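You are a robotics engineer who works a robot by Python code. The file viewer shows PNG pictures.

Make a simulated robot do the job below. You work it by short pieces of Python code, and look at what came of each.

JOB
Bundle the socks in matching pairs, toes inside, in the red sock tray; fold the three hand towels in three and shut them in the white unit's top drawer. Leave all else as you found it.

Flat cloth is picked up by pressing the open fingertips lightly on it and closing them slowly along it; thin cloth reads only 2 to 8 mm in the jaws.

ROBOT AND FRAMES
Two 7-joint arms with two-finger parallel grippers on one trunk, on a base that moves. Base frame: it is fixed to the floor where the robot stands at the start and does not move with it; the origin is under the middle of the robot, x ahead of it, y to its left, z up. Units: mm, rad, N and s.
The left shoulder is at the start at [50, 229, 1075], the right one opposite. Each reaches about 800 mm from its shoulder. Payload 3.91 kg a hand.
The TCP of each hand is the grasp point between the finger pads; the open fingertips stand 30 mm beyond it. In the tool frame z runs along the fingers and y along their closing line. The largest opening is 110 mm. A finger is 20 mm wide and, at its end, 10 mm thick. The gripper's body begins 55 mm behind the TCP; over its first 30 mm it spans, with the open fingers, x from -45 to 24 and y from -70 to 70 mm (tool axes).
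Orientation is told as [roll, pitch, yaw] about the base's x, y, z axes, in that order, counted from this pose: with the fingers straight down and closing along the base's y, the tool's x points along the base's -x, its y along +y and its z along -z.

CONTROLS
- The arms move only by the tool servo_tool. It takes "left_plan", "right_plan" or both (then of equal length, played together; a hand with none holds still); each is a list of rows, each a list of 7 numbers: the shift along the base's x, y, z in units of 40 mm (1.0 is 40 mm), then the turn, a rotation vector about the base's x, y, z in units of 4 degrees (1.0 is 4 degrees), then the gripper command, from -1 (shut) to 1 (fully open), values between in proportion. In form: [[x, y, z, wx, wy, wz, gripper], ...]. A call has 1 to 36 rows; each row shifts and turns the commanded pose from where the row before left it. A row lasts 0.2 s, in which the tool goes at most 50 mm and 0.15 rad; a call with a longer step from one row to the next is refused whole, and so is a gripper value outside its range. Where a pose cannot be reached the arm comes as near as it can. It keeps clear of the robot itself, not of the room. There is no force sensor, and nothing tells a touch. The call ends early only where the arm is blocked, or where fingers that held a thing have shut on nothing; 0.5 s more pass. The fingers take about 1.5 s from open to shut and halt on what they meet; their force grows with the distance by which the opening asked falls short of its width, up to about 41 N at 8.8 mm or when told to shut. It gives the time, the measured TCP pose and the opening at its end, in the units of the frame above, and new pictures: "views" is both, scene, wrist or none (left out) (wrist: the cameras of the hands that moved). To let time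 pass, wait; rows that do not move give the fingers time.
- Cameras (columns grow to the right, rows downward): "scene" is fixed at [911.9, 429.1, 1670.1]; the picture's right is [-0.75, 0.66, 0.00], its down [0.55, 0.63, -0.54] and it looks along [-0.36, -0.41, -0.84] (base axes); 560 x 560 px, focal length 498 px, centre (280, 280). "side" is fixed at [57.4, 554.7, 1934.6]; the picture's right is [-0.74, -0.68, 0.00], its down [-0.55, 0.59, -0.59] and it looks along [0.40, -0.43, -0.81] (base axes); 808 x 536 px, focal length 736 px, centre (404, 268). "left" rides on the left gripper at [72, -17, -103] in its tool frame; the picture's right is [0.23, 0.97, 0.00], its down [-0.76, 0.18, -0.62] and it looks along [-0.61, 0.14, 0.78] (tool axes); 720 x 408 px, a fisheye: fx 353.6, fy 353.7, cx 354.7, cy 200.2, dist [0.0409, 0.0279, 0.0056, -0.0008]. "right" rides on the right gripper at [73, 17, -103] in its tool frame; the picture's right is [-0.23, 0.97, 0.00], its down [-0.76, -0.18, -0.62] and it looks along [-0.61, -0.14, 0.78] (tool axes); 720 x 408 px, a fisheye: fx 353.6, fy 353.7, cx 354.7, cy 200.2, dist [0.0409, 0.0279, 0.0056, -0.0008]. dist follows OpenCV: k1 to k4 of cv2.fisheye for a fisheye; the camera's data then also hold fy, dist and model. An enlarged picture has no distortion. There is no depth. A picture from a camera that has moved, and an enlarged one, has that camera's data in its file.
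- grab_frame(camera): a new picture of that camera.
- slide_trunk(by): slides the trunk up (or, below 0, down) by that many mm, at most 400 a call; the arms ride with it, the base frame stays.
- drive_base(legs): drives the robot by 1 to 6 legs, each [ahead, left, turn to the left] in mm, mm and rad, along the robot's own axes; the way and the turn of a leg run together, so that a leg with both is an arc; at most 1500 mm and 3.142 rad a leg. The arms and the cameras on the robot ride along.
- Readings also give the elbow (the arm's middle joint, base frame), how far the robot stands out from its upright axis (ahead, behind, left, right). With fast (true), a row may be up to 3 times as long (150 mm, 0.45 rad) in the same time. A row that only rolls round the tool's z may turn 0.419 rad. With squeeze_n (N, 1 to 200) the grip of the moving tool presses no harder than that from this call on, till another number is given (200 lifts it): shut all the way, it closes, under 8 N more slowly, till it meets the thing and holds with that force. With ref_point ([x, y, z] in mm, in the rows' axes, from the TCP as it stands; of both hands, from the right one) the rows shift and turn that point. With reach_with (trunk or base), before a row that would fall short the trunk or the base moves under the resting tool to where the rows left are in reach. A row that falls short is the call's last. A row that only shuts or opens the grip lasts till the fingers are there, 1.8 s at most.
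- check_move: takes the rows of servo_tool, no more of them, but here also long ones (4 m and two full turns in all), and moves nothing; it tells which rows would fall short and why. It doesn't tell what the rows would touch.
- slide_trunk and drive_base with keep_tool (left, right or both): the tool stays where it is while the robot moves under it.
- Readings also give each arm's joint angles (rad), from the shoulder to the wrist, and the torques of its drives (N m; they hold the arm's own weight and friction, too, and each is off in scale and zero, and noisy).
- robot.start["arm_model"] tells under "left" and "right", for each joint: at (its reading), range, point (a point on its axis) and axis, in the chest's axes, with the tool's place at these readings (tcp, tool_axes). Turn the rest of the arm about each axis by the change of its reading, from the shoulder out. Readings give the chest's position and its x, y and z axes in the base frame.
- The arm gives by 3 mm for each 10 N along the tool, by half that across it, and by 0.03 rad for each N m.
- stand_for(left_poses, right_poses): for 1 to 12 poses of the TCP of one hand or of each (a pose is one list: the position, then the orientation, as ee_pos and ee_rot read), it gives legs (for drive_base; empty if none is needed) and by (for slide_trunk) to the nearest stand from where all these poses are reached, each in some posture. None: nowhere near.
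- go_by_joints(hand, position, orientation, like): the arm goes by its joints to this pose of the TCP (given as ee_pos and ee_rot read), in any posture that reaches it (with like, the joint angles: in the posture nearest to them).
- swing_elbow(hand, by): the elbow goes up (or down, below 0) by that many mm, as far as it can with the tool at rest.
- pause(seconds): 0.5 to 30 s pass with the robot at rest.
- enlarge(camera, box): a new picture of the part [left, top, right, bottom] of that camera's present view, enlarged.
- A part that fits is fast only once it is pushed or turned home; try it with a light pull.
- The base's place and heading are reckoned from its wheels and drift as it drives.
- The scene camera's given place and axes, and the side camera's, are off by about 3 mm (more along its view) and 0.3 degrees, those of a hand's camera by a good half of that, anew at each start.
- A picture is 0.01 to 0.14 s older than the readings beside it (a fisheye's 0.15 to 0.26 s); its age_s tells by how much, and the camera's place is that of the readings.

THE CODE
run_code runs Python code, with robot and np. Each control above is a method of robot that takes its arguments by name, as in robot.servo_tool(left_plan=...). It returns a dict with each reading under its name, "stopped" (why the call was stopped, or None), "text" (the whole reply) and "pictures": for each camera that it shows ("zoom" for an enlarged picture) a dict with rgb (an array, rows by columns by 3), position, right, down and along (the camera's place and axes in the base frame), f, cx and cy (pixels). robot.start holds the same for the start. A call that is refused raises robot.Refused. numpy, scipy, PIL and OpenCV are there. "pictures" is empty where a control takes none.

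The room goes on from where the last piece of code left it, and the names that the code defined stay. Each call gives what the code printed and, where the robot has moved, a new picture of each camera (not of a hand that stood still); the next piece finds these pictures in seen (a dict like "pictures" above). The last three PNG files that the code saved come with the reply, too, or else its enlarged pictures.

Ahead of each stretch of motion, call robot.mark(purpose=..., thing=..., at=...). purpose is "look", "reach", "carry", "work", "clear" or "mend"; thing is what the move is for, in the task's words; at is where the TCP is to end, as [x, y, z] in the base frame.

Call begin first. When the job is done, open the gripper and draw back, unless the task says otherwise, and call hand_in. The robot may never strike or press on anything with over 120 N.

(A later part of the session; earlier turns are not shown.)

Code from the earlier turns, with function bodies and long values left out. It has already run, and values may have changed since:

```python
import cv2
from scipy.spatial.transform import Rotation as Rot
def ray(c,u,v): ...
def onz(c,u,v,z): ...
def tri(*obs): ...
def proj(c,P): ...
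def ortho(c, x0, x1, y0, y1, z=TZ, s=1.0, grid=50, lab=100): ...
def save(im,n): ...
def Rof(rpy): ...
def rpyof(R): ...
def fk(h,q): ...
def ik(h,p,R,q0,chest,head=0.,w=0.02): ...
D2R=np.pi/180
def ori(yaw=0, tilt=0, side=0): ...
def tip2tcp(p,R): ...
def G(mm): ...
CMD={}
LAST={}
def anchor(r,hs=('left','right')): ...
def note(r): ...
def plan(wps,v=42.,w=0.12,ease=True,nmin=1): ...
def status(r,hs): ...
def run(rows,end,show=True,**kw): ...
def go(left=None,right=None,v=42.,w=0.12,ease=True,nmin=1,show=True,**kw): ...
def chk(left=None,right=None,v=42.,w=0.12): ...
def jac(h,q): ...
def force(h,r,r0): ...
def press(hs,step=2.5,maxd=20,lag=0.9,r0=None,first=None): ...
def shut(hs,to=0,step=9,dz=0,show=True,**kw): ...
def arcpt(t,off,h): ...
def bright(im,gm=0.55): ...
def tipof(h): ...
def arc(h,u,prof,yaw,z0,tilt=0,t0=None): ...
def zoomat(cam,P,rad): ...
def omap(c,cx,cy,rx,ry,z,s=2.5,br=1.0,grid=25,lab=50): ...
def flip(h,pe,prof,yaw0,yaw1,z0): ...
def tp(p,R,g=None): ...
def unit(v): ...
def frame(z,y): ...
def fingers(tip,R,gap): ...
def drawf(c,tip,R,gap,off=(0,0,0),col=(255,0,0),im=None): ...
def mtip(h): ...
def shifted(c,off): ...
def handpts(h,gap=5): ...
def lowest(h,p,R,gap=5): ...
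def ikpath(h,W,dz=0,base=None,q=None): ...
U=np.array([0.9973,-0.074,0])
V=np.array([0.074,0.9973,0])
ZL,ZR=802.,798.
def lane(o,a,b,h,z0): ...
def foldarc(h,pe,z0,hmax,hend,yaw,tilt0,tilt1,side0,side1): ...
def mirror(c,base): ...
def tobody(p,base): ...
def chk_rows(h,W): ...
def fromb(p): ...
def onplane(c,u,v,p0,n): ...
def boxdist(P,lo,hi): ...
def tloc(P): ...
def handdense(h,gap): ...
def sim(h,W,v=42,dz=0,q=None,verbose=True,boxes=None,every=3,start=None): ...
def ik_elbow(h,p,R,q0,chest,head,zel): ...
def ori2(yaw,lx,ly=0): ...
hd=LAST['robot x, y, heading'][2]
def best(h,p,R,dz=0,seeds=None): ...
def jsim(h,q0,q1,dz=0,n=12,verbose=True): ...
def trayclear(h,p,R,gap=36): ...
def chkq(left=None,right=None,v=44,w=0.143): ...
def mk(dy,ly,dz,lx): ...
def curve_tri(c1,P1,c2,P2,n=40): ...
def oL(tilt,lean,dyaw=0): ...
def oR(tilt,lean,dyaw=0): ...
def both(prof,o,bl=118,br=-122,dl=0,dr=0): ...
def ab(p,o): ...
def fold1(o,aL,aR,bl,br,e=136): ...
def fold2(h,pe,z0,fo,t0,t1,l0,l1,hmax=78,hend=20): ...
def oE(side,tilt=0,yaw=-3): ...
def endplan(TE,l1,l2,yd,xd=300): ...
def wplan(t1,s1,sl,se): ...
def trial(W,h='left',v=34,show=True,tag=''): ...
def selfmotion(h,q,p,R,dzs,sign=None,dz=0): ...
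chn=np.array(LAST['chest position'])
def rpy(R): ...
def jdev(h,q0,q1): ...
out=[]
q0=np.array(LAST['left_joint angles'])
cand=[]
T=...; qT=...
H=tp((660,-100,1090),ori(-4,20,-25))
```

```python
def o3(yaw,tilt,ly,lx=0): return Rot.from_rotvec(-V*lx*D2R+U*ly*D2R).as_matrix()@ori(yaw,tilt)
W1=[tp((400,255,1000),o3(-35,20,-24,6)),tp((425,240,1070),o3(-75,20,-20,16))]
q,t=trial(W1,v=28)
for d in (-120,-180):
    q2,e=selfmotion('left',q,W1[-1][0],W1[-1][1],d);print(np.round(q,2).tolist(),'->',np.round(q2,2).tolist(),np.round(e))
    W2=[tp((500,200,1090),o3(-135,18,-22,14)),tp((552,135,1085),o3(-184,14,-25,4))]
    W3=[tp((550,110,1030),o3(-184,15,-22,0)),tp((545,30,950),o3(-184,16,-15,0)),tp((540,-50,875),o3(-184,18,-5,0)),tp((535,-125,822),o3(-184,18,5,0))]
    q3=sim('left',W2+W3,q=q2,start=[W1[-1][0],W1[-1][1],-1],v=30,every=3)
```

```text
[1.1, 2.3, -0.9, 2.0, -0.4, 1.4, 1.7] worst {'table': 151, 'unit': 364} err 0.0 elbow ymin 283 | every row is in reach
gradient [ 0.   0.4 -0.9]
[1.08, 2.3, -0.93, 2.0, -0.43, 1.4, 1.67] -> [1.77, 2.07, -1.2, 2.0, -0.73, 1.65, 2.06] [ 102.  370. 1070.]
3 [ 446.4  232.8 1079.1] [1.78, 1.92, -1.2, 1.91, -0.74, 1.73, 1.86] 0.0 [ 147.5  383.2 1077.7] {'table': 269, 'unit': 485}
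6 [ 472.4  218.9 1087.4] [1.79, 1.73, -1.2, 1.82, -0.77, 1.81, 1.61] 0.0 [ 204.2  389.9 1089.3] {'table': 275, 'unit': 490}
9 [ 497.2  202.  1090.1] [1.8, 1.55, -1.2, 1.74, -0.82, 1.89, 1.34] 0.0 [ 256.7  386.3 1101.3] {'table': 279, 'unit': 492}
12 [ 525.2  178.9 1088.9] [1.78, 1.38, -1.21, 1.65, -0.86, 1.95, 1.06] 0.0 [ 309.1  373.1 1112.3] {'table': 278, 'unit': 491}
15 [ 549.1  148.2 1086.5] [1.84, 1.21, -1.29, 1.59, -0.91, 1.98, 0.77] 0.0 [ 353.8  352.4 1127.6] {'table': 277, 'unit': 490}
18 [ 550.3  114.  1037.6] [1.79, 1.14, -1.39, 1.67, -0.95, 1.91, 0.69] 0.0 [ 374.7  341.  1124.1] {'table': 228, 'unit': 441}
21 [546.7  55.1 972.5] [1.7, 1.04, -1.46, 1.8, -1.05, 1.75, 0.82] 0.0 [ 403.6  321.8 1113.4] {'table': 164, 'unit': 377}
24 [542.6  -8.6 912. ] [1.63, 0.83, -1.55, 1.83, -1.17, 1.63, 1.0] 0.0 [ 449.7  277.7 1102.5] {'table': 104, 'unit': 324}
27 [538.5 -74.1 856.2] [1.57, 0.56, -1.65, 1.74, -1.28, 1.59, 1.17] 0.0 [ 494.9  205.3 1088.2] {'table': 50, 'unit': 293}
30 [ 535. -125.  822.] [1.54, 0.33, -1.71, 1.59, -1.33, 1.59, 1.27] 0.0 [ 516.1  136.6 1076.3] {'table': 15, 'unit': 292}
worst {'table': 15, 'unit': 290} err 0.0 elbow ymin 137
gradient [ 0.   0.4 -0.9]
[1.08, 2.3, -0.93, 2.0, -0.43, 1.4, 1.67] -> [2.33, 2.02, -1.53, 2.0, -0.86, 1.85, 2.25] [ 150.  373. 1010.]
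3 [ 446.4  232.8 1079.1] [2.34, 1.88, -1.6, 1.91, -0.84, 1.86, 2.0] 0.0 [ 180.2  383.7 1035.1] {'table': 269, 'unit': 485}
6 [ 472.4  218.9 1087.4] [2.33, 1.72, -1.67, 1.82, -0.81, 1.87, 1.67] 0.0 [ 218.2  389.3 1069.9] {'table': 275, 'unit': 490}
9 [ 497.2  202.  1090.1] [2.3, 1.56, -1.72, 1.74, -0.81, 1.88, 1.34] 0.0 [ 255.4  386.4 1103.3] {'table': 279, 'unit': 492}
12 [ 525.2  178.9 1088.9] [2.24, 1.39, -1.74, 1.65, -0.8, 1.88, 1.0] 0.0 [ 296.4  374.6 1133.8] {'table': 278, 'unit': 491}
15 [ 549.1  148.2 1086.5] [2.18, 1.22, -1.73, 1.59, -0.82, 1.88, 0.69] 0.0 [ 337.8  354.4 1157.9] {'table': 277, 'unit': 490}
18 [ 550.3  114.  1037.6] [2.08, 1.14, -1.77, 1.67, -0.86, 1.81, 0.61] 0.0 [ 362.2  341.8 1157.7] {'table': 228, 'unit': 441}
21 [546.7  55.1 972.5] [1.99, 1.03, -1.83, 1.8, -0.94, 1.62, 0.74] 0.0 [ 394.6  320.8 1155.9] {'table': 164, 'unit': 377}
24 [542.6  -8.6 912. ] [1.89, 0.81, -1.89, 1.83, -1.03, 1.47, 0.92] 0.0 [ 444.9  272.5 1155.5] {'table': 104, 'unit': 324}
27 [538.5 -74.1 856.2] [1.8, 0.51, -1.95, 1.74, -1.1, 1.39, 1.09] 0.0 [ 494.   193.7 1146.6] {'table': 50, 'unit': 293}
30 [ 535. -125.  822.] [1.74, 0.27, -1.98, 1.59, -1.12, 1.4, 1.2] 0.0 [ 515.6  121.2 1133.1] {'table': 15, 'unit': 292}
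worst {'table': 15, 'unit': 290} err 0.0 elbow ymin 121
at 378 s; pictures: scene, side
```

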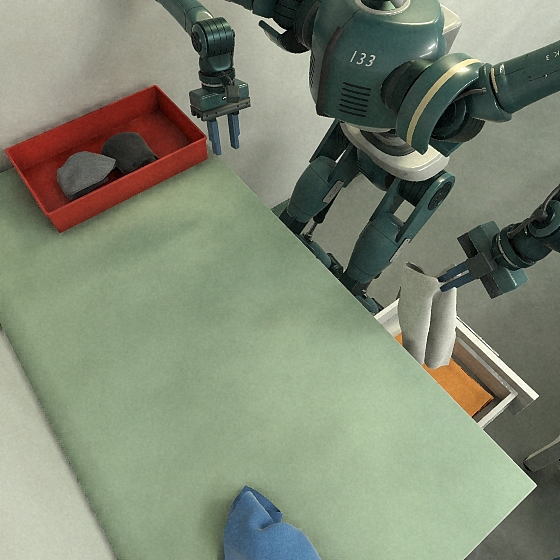

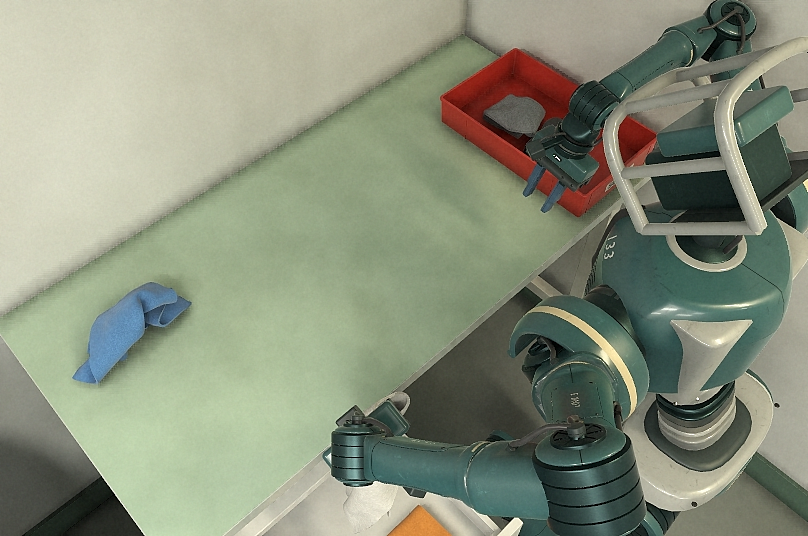

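```python
W1=[tp((400,255,1000),o3(-35,20,-24,6)),tp((425,240,1070),o3(-75,20,-20,16))]
W2=[tp((495,205,1090),o3(-135,18,-22,16)),tp((552,150,1085),o3(-184,12,-28,4))]
W3=[tp((550,125,1030),o3(-184,14,-22,0)),tp((545,45,950),o3(-184,16,-15,0)),tp((540,-35,875),o3(-184,18,-5,0)),tp((535,-100,822),o3(-184,18,5,0))]
q=sim('left',W1+W2+W3,v=30,every=3);print(chkq(left=W1+W2+W3,v=30,w=.143))
WR=[tp((520,-250,940),oR(14,8)),tp((580,-255,945),oR(14,8)),tp((650,-262,950),oR(14,6)),tp((690,-265,950),oR(14,4))]
q=sim('right',WR,every=2);print(chkq(left=W1+W2,right=WR,v=30,w=.143))
```

```text
3 [397.5 256.6 978.2] [0.84, 2.52, -1.18, 2.19, -0.41, 1.04, 2.18] 0.0 [  51.2  286.8 1256.1] {'table': 182, 'unit': 397}
6 [ 404.5  253.  1023.5] [0.97, 2.46, -1.09, 2.1, -0.39, 1.24, 1.98] 0.0 [  43.3  301.1 1227.6] {'table': 221, 'unit': 438}
9 [ 416.5  245.2 1058.2] [1.04, 2.37, -0.98, 2.03, -0.41, 1.35, 1.79] 0.0 [  52.5  320.  1204.9] {'table': 252, 'unit': 469}
12 [ 431.8  236.1 1075.1] [1.08, 2.23, -0.88, 1.97, -0.45, 1.45, 1.6] 0.0 [  81.1  344.8 1184.5] {'table': 267, 'unit': 484}
15 [ 454.5  225.3 1084.8] [1.04, 2.03, -0.73, 1.88, -0.55, 1.58, 1.44] 0.0 [ 133.8  370.4 1165.1] {'table': 273, 'unit': 489}
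18 [ 481.5  212.5 1089.8] [0.99, 1.76, -0.51, 1.79, -0.71, 1.75, 1.32] 0.0 [ 204.7  387.2 1129.5] {'table': 278, 'unit': 492}
21 [ 508.8  196.1 1089.6] [1.15, 1.43, -0.48, 1.71, -0.9, 1.98, 1.21] 0.0 [ 290.2  379.6 1083.3] {'table': 278, 'unit': 485}
24 [ 540.3  172.7 1087.8] [1.68, 1.31, -1.09, 1.61, -0.91, 1.98, 0.86] 0.1 [ 330.5  365.4 1108.6] {'table': 278, 'unit': 491}
27 [ 551.5  143.6 1075.7] [1.8, 1.19, -1.27, 1.6, -0.93, 1.98, 0.64] 0.0 [ 359.6  349.8 1124.1] {'table': 267, 'unit': 480}
30 [548.6  96.2 996.3] [1.68, 1.12, -1.37, 1.75, -1.03, 1.84, 0.74] 0.0 [ 382.1  337.7 1109.9] {'table': 188, 'unit': 401}
33 [544.2  31.6 936.9] [1.61, 0.96, -1.45, 1.84, -1.14, 1.71, 0.91] 0.0 [ 422.3  306.8 1098.9] {'table': 129, 'unit': 343}
36 [540.3 -31.3 878.2] [1.55, 0.73, -1.55, 1.8, -1.26, 1.64, 1.08] 0.0 [ 470.3  250.4 1084.3] {'table': 71, 'unit': 297}
39 [535.8 -91.1 828.8] [1.51, 0.45, -1.65, 1.68, -1.36, 1.63, 1.24] 0.0 [ 506.2  173.9 1069.2] {'table': 22, 'unit': 278}
40 [ 535. -100.  822.] [1.5, 0.41, -1.66, 1.65, -1.37, 1.63, 1.26] 0.0 [ 509.9  161.1 1066.6] {'table': 15, 'unit': 277}
worst {'table': 15, 'unit': 277} err 0.2 elbow ymin 161
every row is in reach
2 [ 528.  -250.2  940.8] [1.85, 0.72, -1.66, 2.12, -1.43, 1.28, -0.2] 0.0 [ 396.2 -585.1 1155.9] {'table': 132, 'unit': 464}
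4 [ 606.6 -257.7  947.4] [1.82, 0.63, -1.66, 1.79, -1.38, 1.31, -0.44] 0.0 [ 416.2 -563.4 1150.8] {'table': 139, 'unit': 471}
6 [ 674.5 -263.9  950. ] [1.77, 0.5, -1.64, 1.43, -1.32, 1.38, -0.66] 0.0 [ 441.1 -528.2 1144.4] {'table': 142, 'unit': 474}
7 [ 690. -265.  950.] [1.76, 0.45, -1.64, 1.33, -1.3, 1.4, -0.72] 0.0 [ 447.6 -516.8 1142.6] {'table': 143, 'unit': 475}
worst {'table': 128, 'unit': 464} err 0.0 elbow ymin -594
every row is in reach
at 378 s; pictures: scene, side
```

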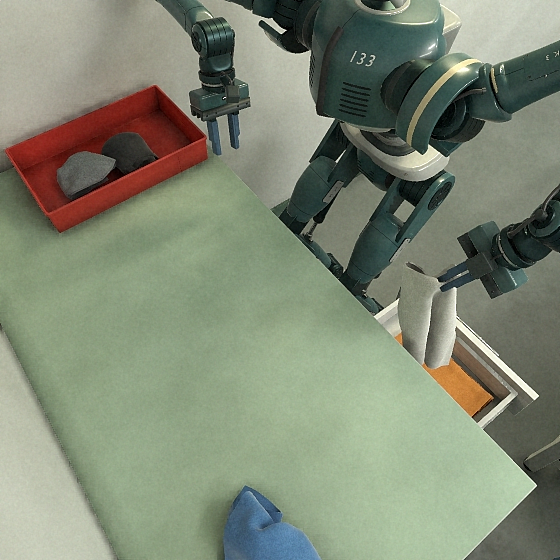

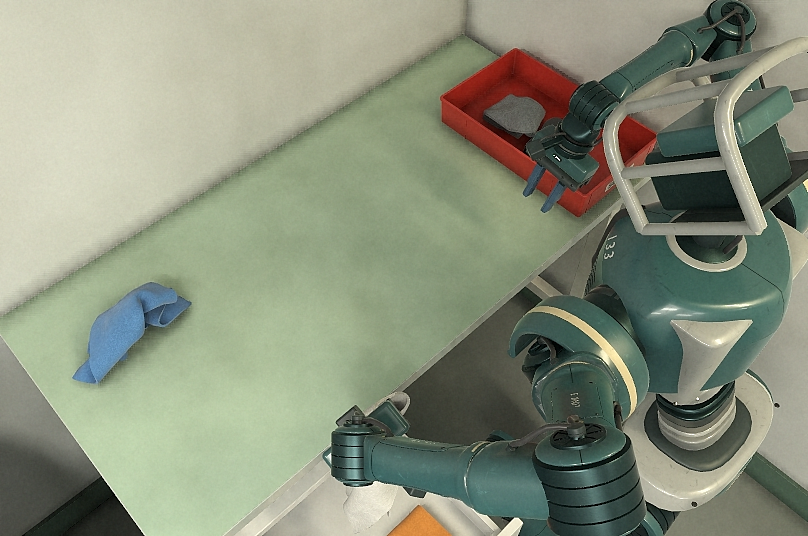

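```python
robot.mark(purpose='mend',thing='white hand towel',at=W2[-1][0].tolist())
r=go(left=W1+W2,right=WR,v=30,w=0.135,views='both')
z1=zoomat('scene',(560,150,950),210);z2=zoomat('side',(560,150,950),190);save(z1['rgb'],'z1');save(z2['rgb'],'z2')
```

```text
left pos [ 557.1  163.5 1110.5] err [-0.2 -0.  -0.7] rot err [ 0.2 -0.  -0.1] gap 4.6 q [1.68, 1.19, -1.09, 1.59, -0.96, 2.01, 0.65] elb [ 361.  350. 1112.] tq [9.8, -1.27, 5.43, -0.87, 0.6, -0.06, -0.15]
right pos [ 688.3 -271.9  979.3] err [0.9 0.2 0.3] rot err [ 0.1 -0.3 -0.1] gap 33.6 q [1.77, 0.46, -1.66, 1.33, -1.29, 1.38, -0.72] elb [ 447. -517. 1145.] tq [15.67, 0.8, 6.44, -0.86, 0.07, -0.19, -0.11]
t 383.1 chest [143.1, -145.3, 1089.4] stopped None
at 383 s; pictures: scene, right, left, side, z1.png, z2.png
```

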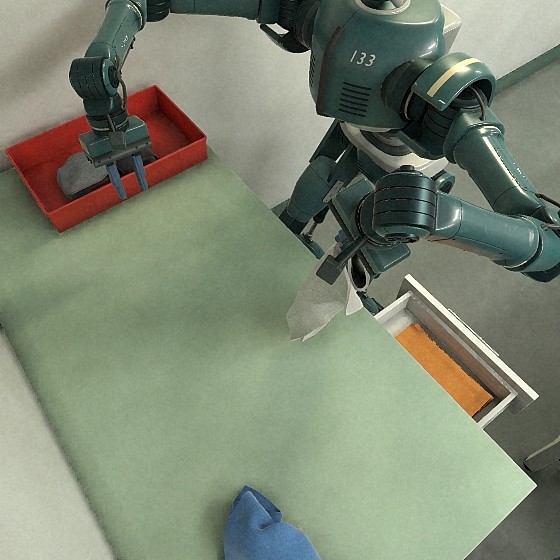

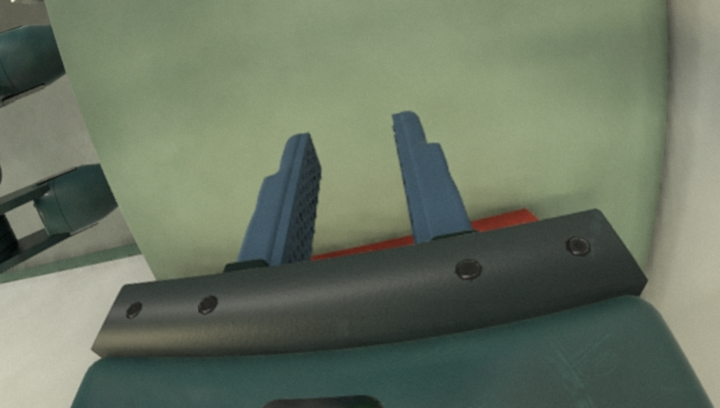

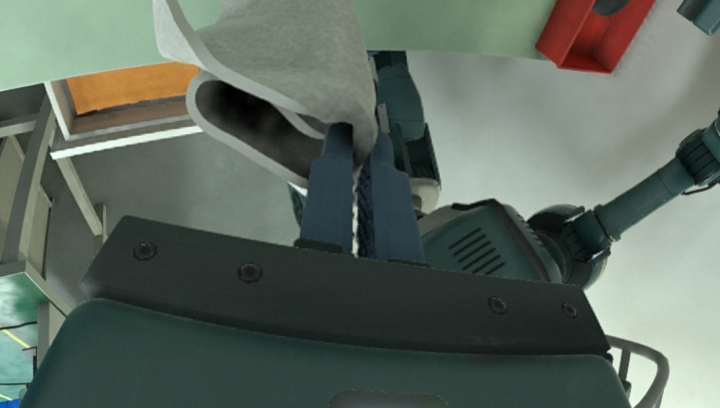

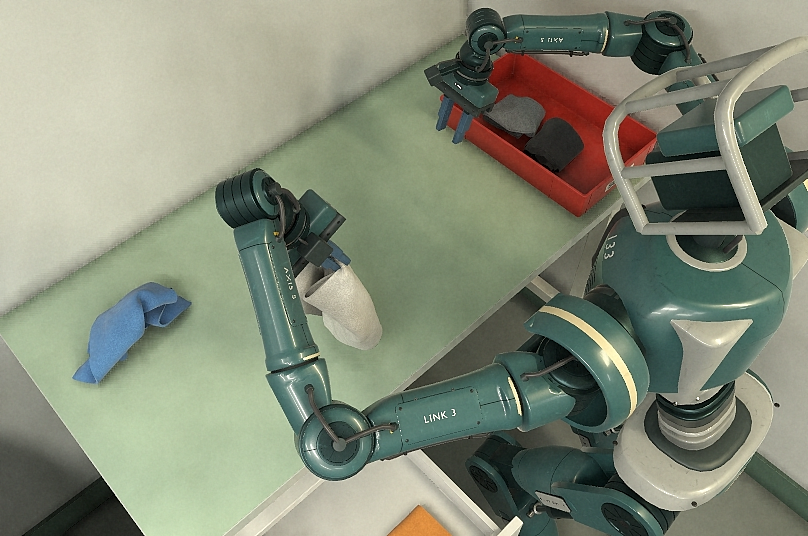

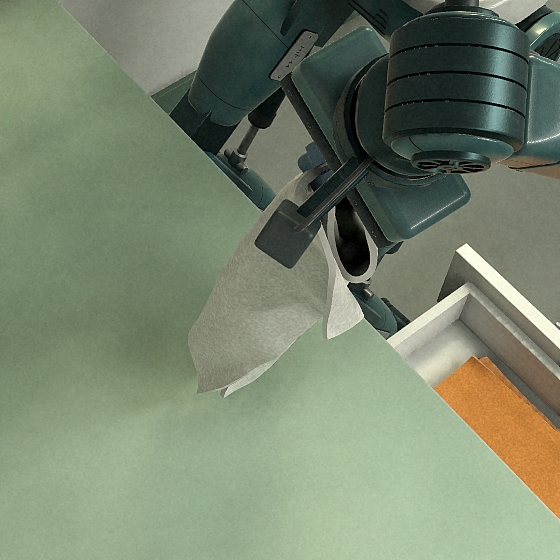

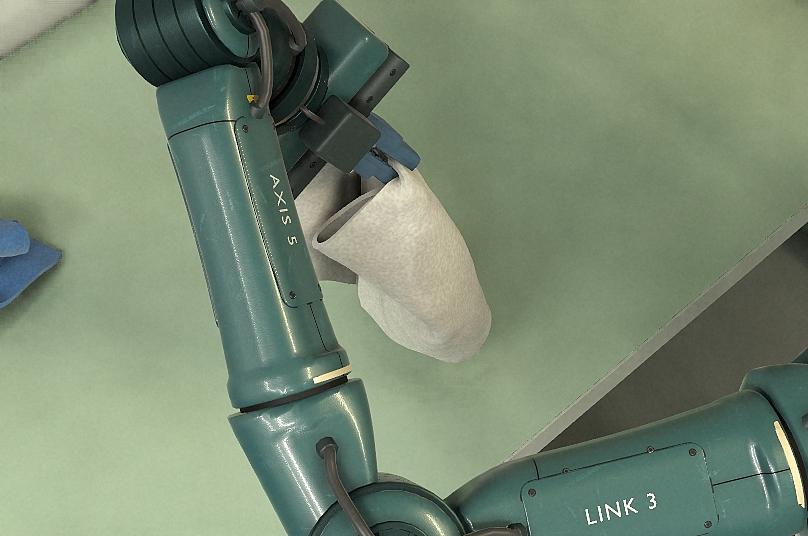

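```python
W3=[tp((572,138,1048),o3(-184,12,-24,0)),tp((580,70,985),o3(-184,13,-18,0)),tp((578,0,918),o3(-184,15,-8,0)),tp((574,-62,860),o3(-184,16,4,0)),tp((571,-105,818),o3(-184,16,16,0))]
q,t=trial(W3,v=24)
if 'every row' in t:
    robot.mark(purpose='mend',thing='white hand towel',at=W3[-1][0].tolist())
    r=go(left=W3,v=[18,24,24,22,16],views='both')
    z1=zoomat('scene',(610,0,820),210);z2=zoomat('side',(610,0,820),190);save(z1['rgb'],'z1');save(z2['rgb'],'z2')
    save(np.hstack([omap(z1,610,10,160,170,808,s=2),omap(z2,610,10,160,170,808,s=2)]),'o1')
```

```text
[1.5, 0.2, -1.7, 1.4, -1.4, 1.8, 1.2] worst {'table': 10, 'unit': 277} err 0.0 elbow ymin 109 | every row is in reach
left pos [ 578.2 -113.5  844.8] err [-0.5  0.  -0.9] rot err [-0.3 -0.  -0. ] gap 4.6 q [1.49, 0.24, -1.68, 1.42, -1.47, 1.78, 1.24] elb [ 518.  111. 1064.] tq [14.56, -0.43, 5.85, -0.48, 0.17, 0.37, -0.05]
t 390.4 chest [143.1, -145.2, 1090.6] stopped None
at 390 s; pictures: scene, left, side, z1.png, z2.png, o1.png
```

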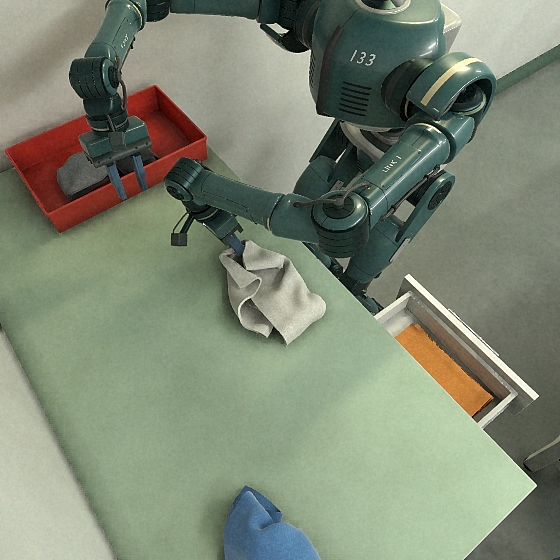

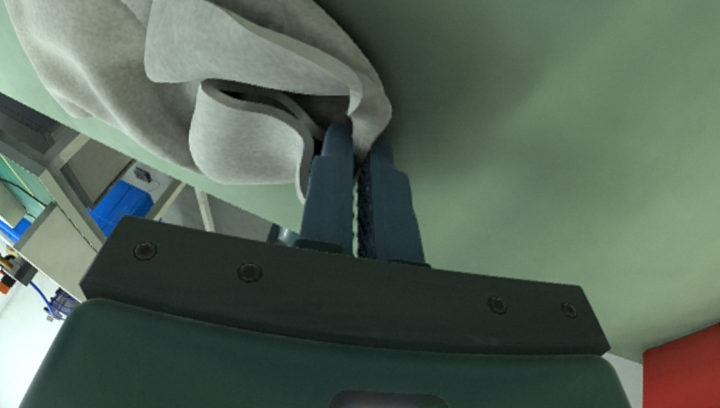

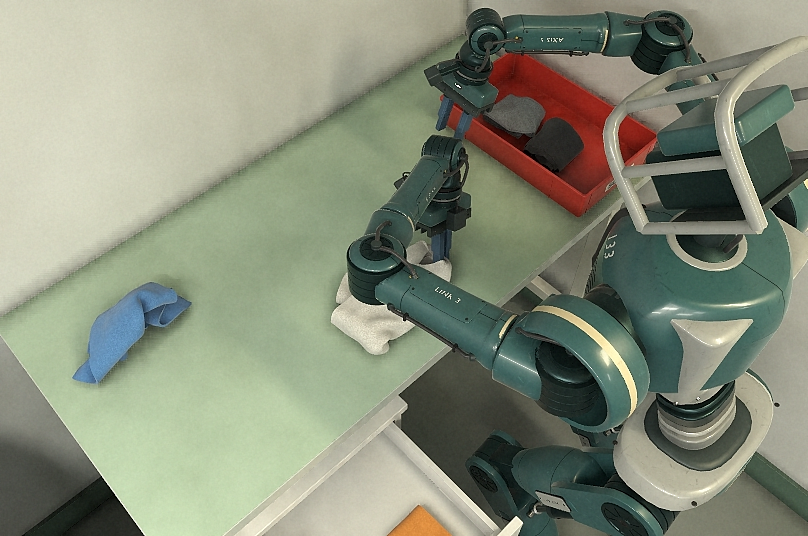

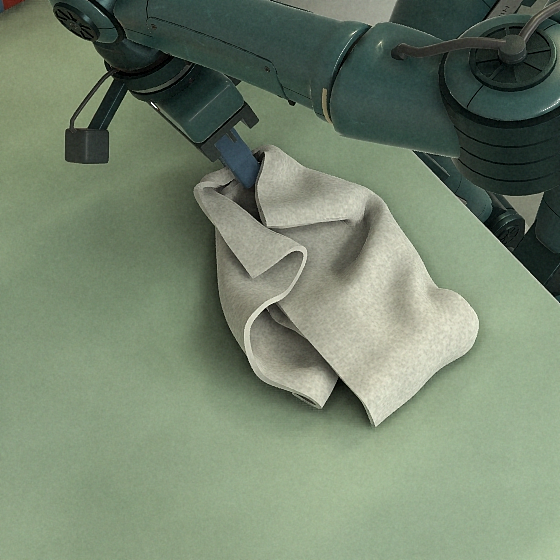

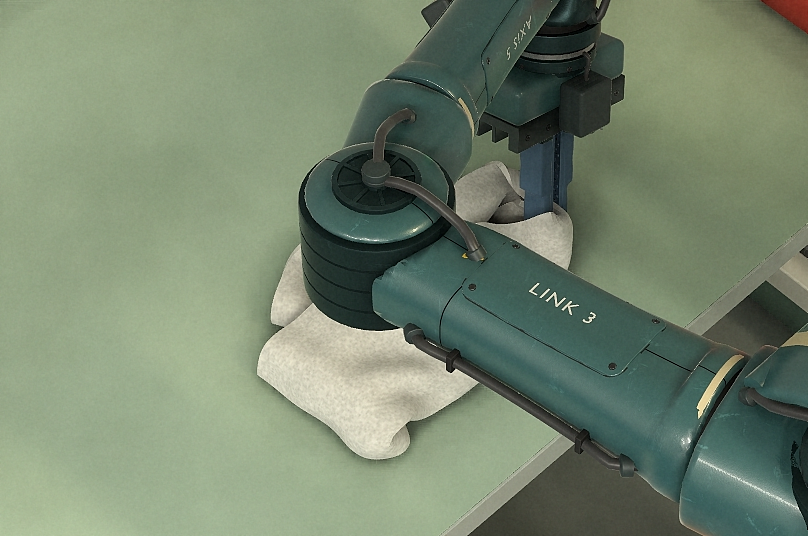

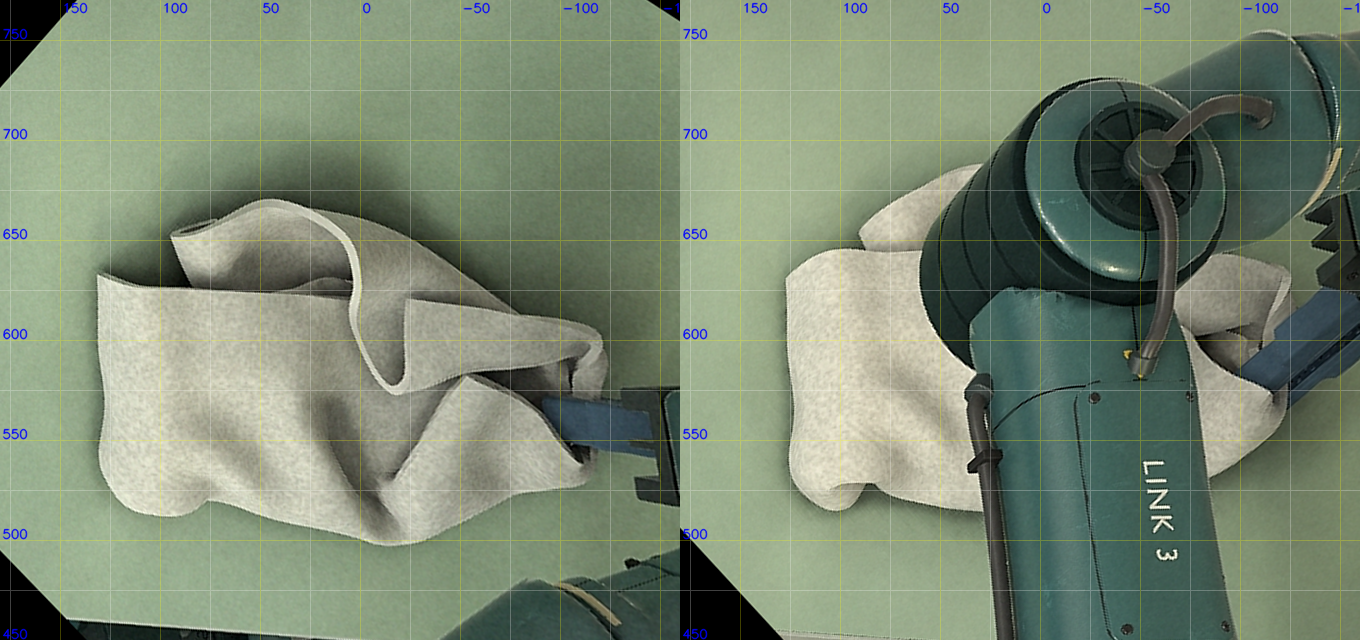

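```python
za=zoomat('scene',(620,60,820),85);zb=zoomat('scene',(600,-55,820),85)
save(np.hstack([za['rgb'],zb['rgb']]),'z1')
zc_=zoomat('side',(630,90,815),70);save(zc_['rgb'],'z2')
save(bright(robot.enlarge(camera='left',box=[100,0,440,240])['pictures']['zoom']['rgb'],1.2),'z3')
```

```text
at 390 s; pictures: z1.png, z2.png, z3.png
```

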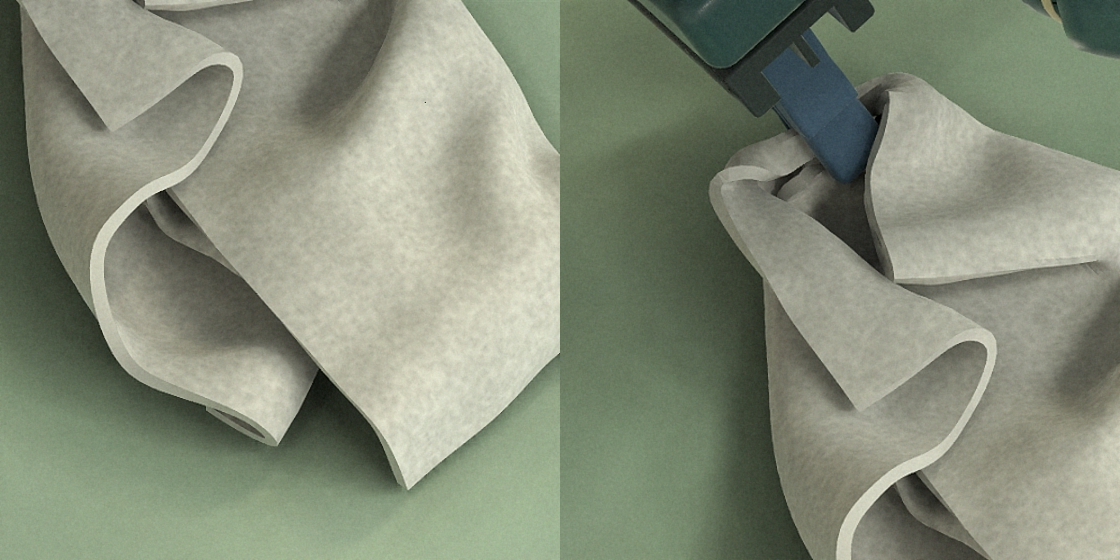

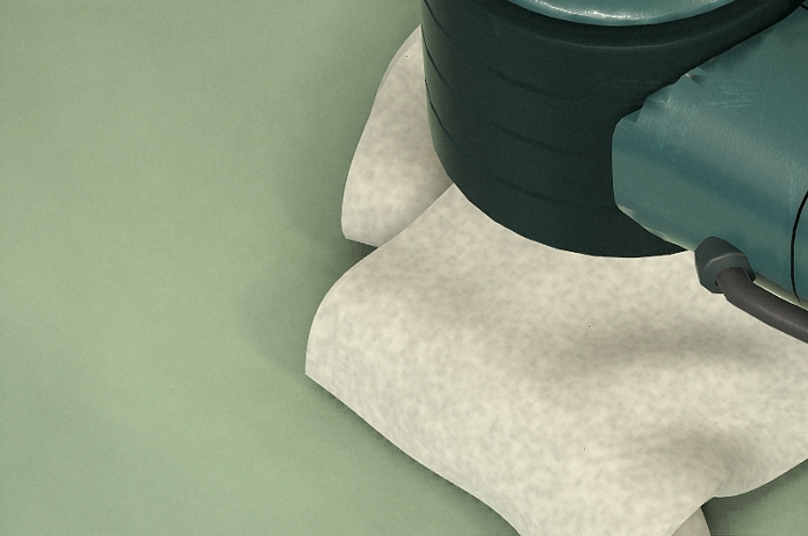

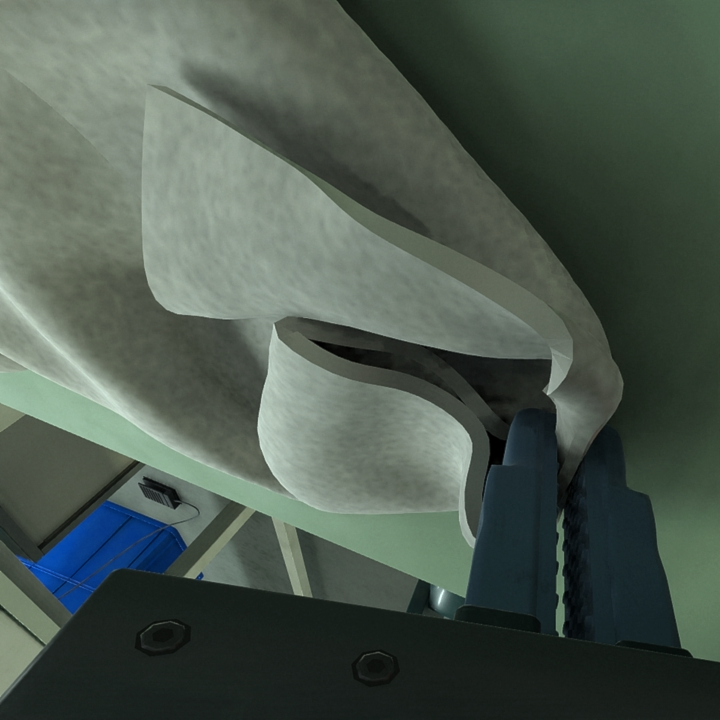

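```python
print(tri((za,408,487),(zc_,306,374)))
t0=tipof('left');R0_=CMD['left'][1]
RC1=ori(-226,-14,0);pc=np.array([628,117,ZL+3])
W=[tp(t0+[0,-3,4],R0_,G(20)),tp(t0+[0,-12,55],o3(-186,14,12),G(24)),tp((595,-10,895),o3(-205,0,2),G(32)),tp(pc+[-3,3,38],RC1,G(36))]
q,t=trial(W,v=30);print(RC1[:,2],RC1[:,1])
if 'every row' in t:
    robot.mark(purpose='mend',thing='white hand towel',at=tip2tcp(pc,RC1).tolist())
    r=go(left=W,v=[1.6,22,38,32],ease=False,views='both')
    z1=zoomat('scene',(610,0,820),190);save(z1['rgb'],'z1')
    cl=r['pictures']['left'];save(omap(cl,620,105,60,60,806,s=5,grid=10,lab=20),'o1')
```

```text
(array([631.1, 128.3, 805.8]), [2.0, 2.0])
 [1.4, 1.2, -1.5, 1.9, -1.6, 1.3, -0.0] worst {'table': 14, 'unit': 251} err 0.0 elbow ymin 108 | every row is in reach
[ 0.2 -0.2 -1. ] [-0.7 -0.7  0. ]
left pos [619.6 125.1 871.2] err [-0.4 -0.1 -0.9] rot err [-0.1 -0.2  0.2] gap 35.2 q [1.52, 1.22, -1.61, 1.91, -1.61, 1.25, -0.03] elb [ 358.  352. 1079.] tq [10.41, 0.25, 5.93, 0.11, -0.09, -0.15, 0.05]
t 394.1 chest [143.4, -145.4, 1086.8] stopped None
at 394 s; pictures: scene, left, side, z1.png, o1.png
```

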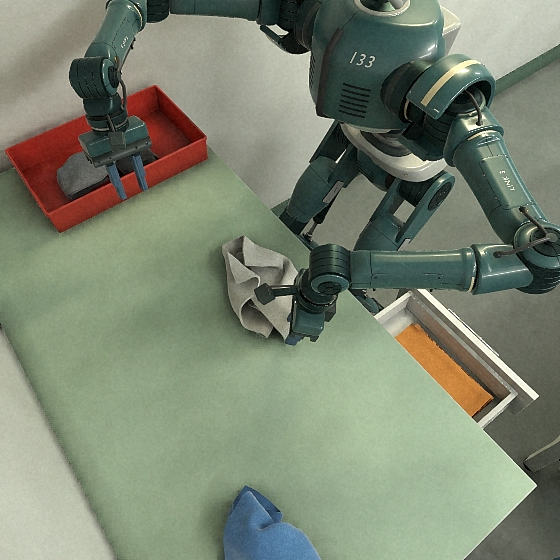

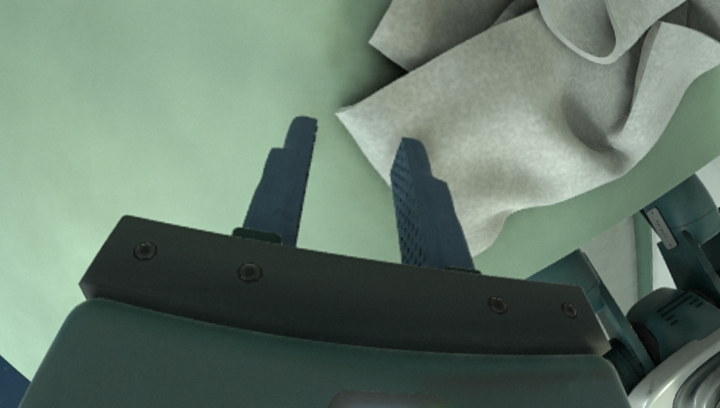

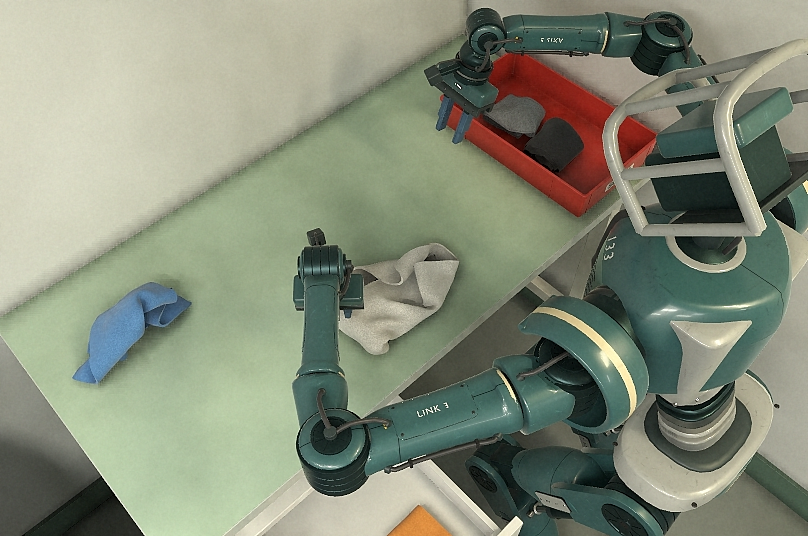

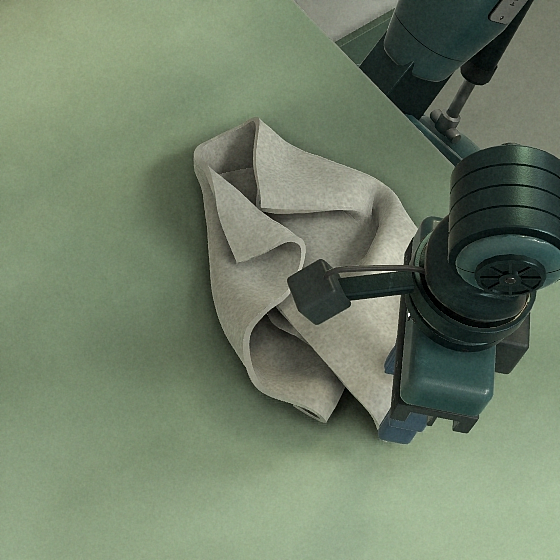

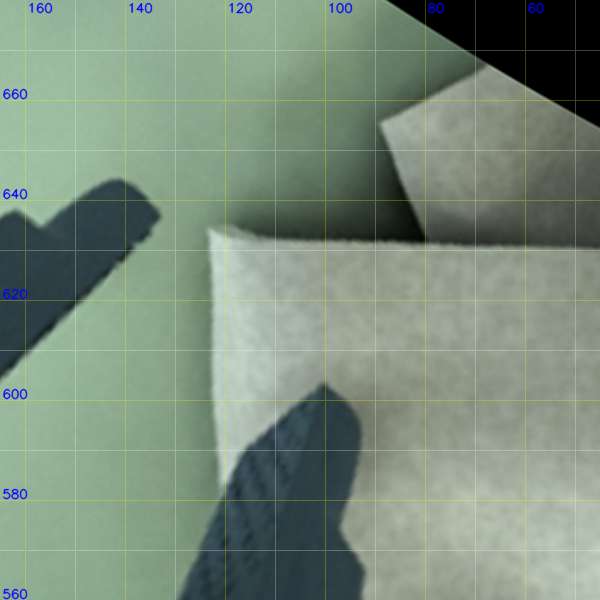

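```python
def pinch(h,tip,R,g,d,shift=12,tgt=2.8,pre=None):
    W=([] if pre is None else pre)+[tp(tip,R,G(g))]
    r=go(**{h:W},v=[18]*(len(W)-1)+[9],views='wrist');im0=r['pictures'][h]['rgb'][40:260,220:500]
    e=np.array(r[h+'_ee_pos'])-CMD[h][0];dz=float(np.clip(e[2]-tgt,-3,1.5))
    a=CMD[h][0].copy();d=np.array(d,float)
    r=go(**{h:[(a+d*2.4+[0,0,dz],None,G(g-6)),(a+d*shift+[0,0,dz],None,G(3)),(None,None,G(0))]},v=2.4,ease=False,views='wrist')
    z=robot.enlarge(camera=h,box=[275,60,445,230])['pictures']['zoom']['rgb']
    save(np.hstack([cv2.resize(im0,(660,520)),cv2.resize(bright(z,1.2),(520,520))]),'z1');return r
pc=np.array([626,111.5,ZL+1.5])
robot.mark(purpose='mend',thing='white hand towel',at=tip2tcp(pc,RC1).tolist())
r=pinch('left',pc,RC1,36,(-0.72,-0.695,0))
```

```text
left pos [620.5 116.4 835.5] err [-0.5 -0.3  2.9] rot err [-0.2 -0.2  0.2] gap 35.2 q [1.44, 1.18, -1.63, 1.89, -1.67, 1.16, -0.01] elb [ 367.  347. 1068.] tq [7.04, -0.02, 3.85, -0.39, -0.05, -0.26, -0.06]
t 395.7 chest [142.8, -145.4, 1086.9] stopped None
left pos [613.  107.1 835.4] err [ 0.7 -1.3  2.7] rot err [-0.3 -0.1 -0. ] gap 3.2 q [1.44, 1.18, -1.63, 1.92, -1.69, 1.17, 0.03] elb [ 367.  347. 1068.] tq [6.92, 0.8, 3.21, -0.3, -0.12, 0.29, 0.04]
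t 397.2 chest [142.9, -145.5, 1086.7] stopped None
at 397 s; pictures: scene, left, side, z1.png
```

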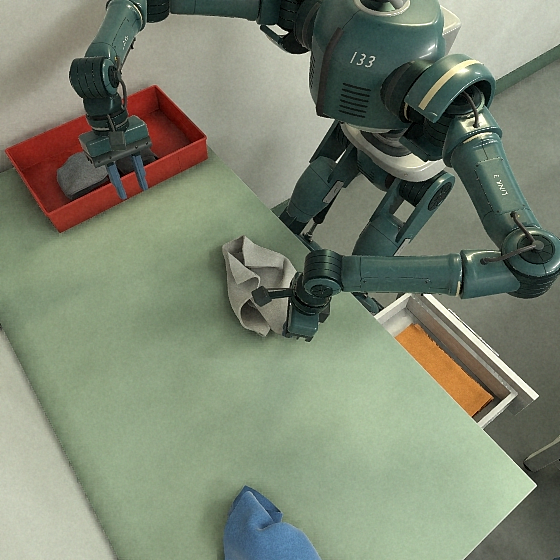

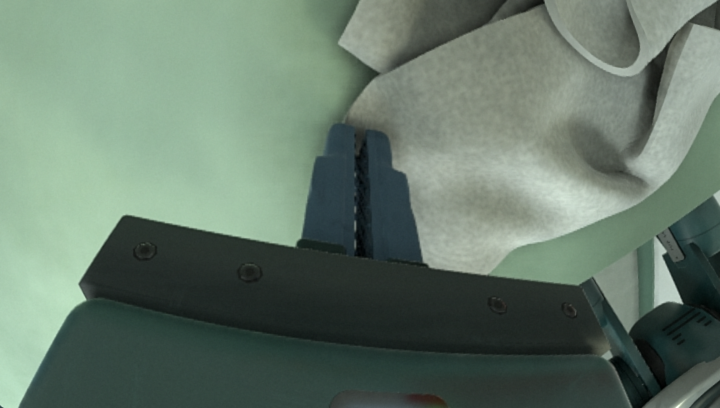

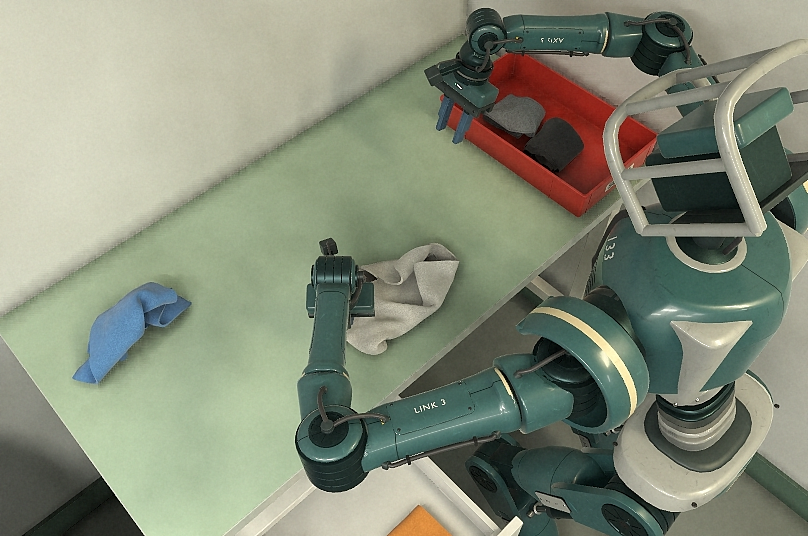

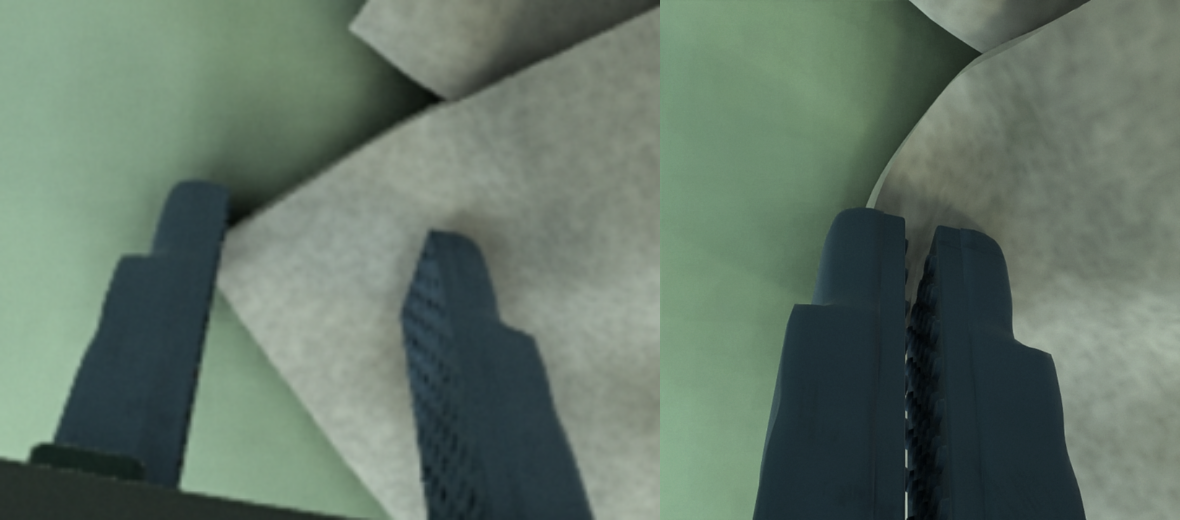

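```python
W=[tp((622,100,880),ori(-230,-20)),tp((630,80,1050),ori(-244,-36)),tp((640,55,1240),ori(-258,-54))]
q=sim('left',W,every=3,v=30);t=chkq(left=W,v=30,w=.12);print(t)
if 'every row' in t:
    robot.mark(purpose='mend',thing='white hand towel',at=W[-1][0].tolist())
    r=go(left=W,v=[20,32,32],views='both')
    z1=zoomat('scene',(640,40,1030),250);z2=zoomat('side',(640,40,1030),230);save(z1['rgb'],'z1');save(z2['rgb'],'z2')
```

```text
3 [621.6 100.3 873.5] [1.54, 1.25, -1.55, 1.97, -1.56, 1.23, -0.08] 0.0 [ 350.1  356.5 1082.9] {'table': 67, 'unit': 280}
6 [626.   91.6 963.4] [1.65, 1.28, -1.42, 1.93, -1.34, 1.3, -0.26] 0.0 [ 340.2  361.  1097.6] {'table': 156, 'unit': 369}
9 [ 630.2   79.5 1053.7] [1.74, 1.24, -1.31, 1.81, -1.15, 1.38, -0.41] 0.0 [ 348.2  356.3 1112.1] {'table': 245, 'unit': 458}
12 [ 634.6   67.7 1144.4] [1.83, 1.14, -1.22, 1.61, -0.98, 1.49, -0.51] 0.0 [ 370.9  341.2 1131.4] {'table': 286, 'unit': 502}
15 [ 639.3   56.6 1227.8] [1.92, 1.0, -1.14, 1.36, -0.87, 1.59, -0.58] 0.0 [ 398.1  316.4 1157. ] {'table': 297, 'unit': 510}
16 [ 640.   55. 1240.] [1.93, 0.98, -1.14, 1.32, -0.86, 1.6, -0.59] 0.0 [ 402.2  311.7 1161.6] {'table': 298, 'unit': 511}
worst {'table': 13, 'unit': 226} err 0.0 elbow ymin 312
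every row is in reach
left pos [ 634.3   78.2 1256.6] err [-0.7 -0.5 -1. ] rot err [-0.  -0.1  0.3] gap 2.8 q [1.94, 0.99, -1.15, 1.34, -0.85, 1.58, -0.59] elb [ 399.  315. 1164.] tq [12.13, -2.65, 4.81, -0.66, 0.66, -0.74, -0.1]
t 400.9 chest [143.2, -145.2, 1089.5] stopped None
at 401 s; pictures: scene, left, side, z1.png, z2.png
```

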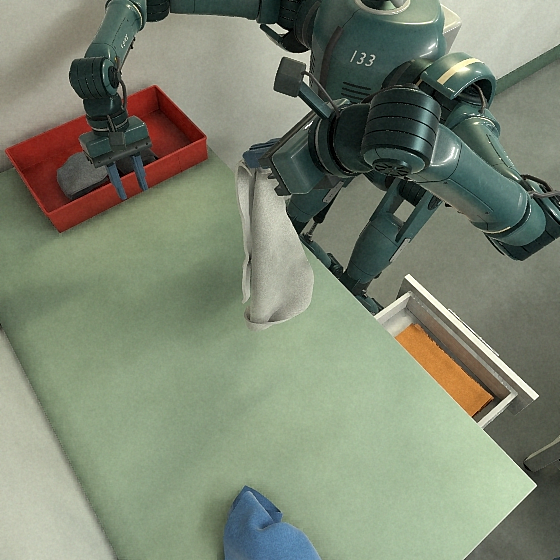

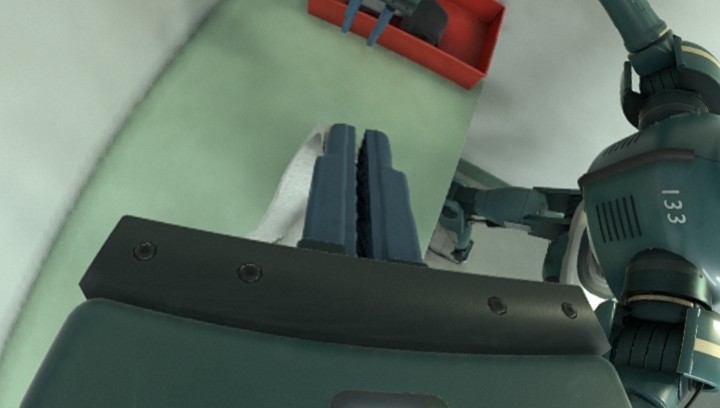

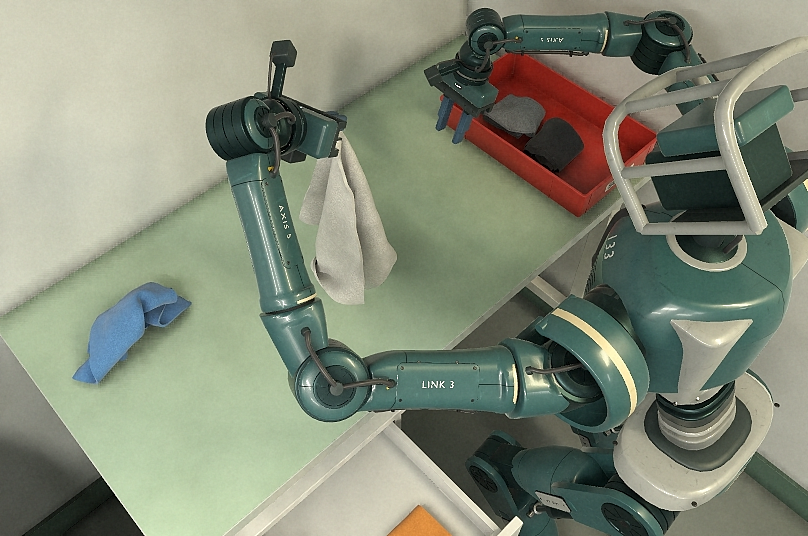

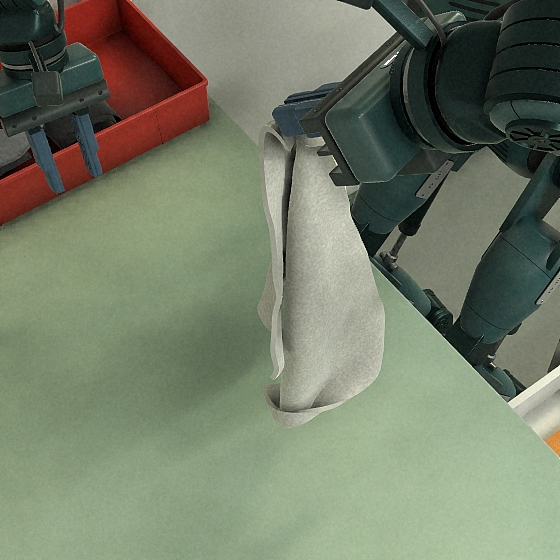

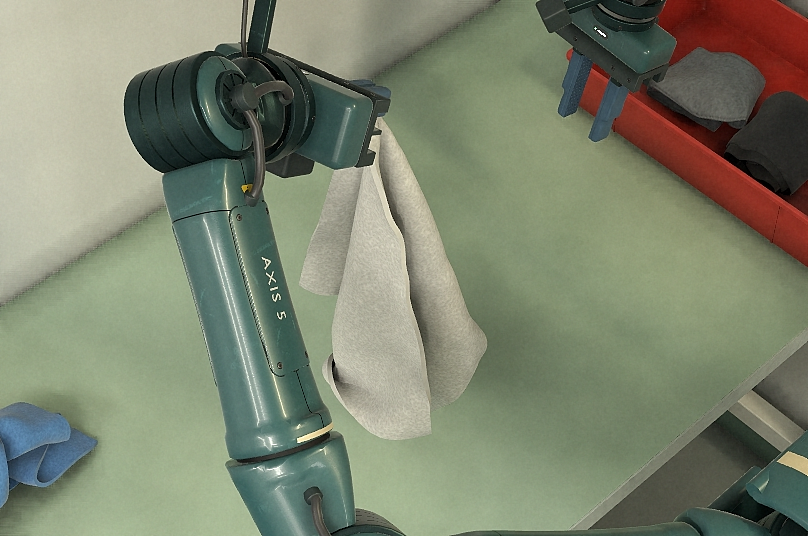

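```python
z1=zoomat('scene',(640,40,1030),250);z2=zoomat('side',(640,40,1030),230)
C2=tri((z1,273,379),(z2,301,286));print(C2,np.linalg.norm(C2[0]-mtip('left')[0]))
a=zoomat('scene',C2[0]+[0,-10,10],75);b=zoomat('side',C2[0]+[0,-10,10],70)
save(bright(a['rgb'],1.15),'z1');save(b['rgb'],'z2');print(proj(a,C2[0]),proj(b,C2[0]))
```

```text
(array([ 703.3,  105.3, 1013.6]), [0.7, 0.7]) 239.71543963708092
[310.2 327.1] [383.  316.8]
at 405 s; pictures: z1.png, z2.png
```

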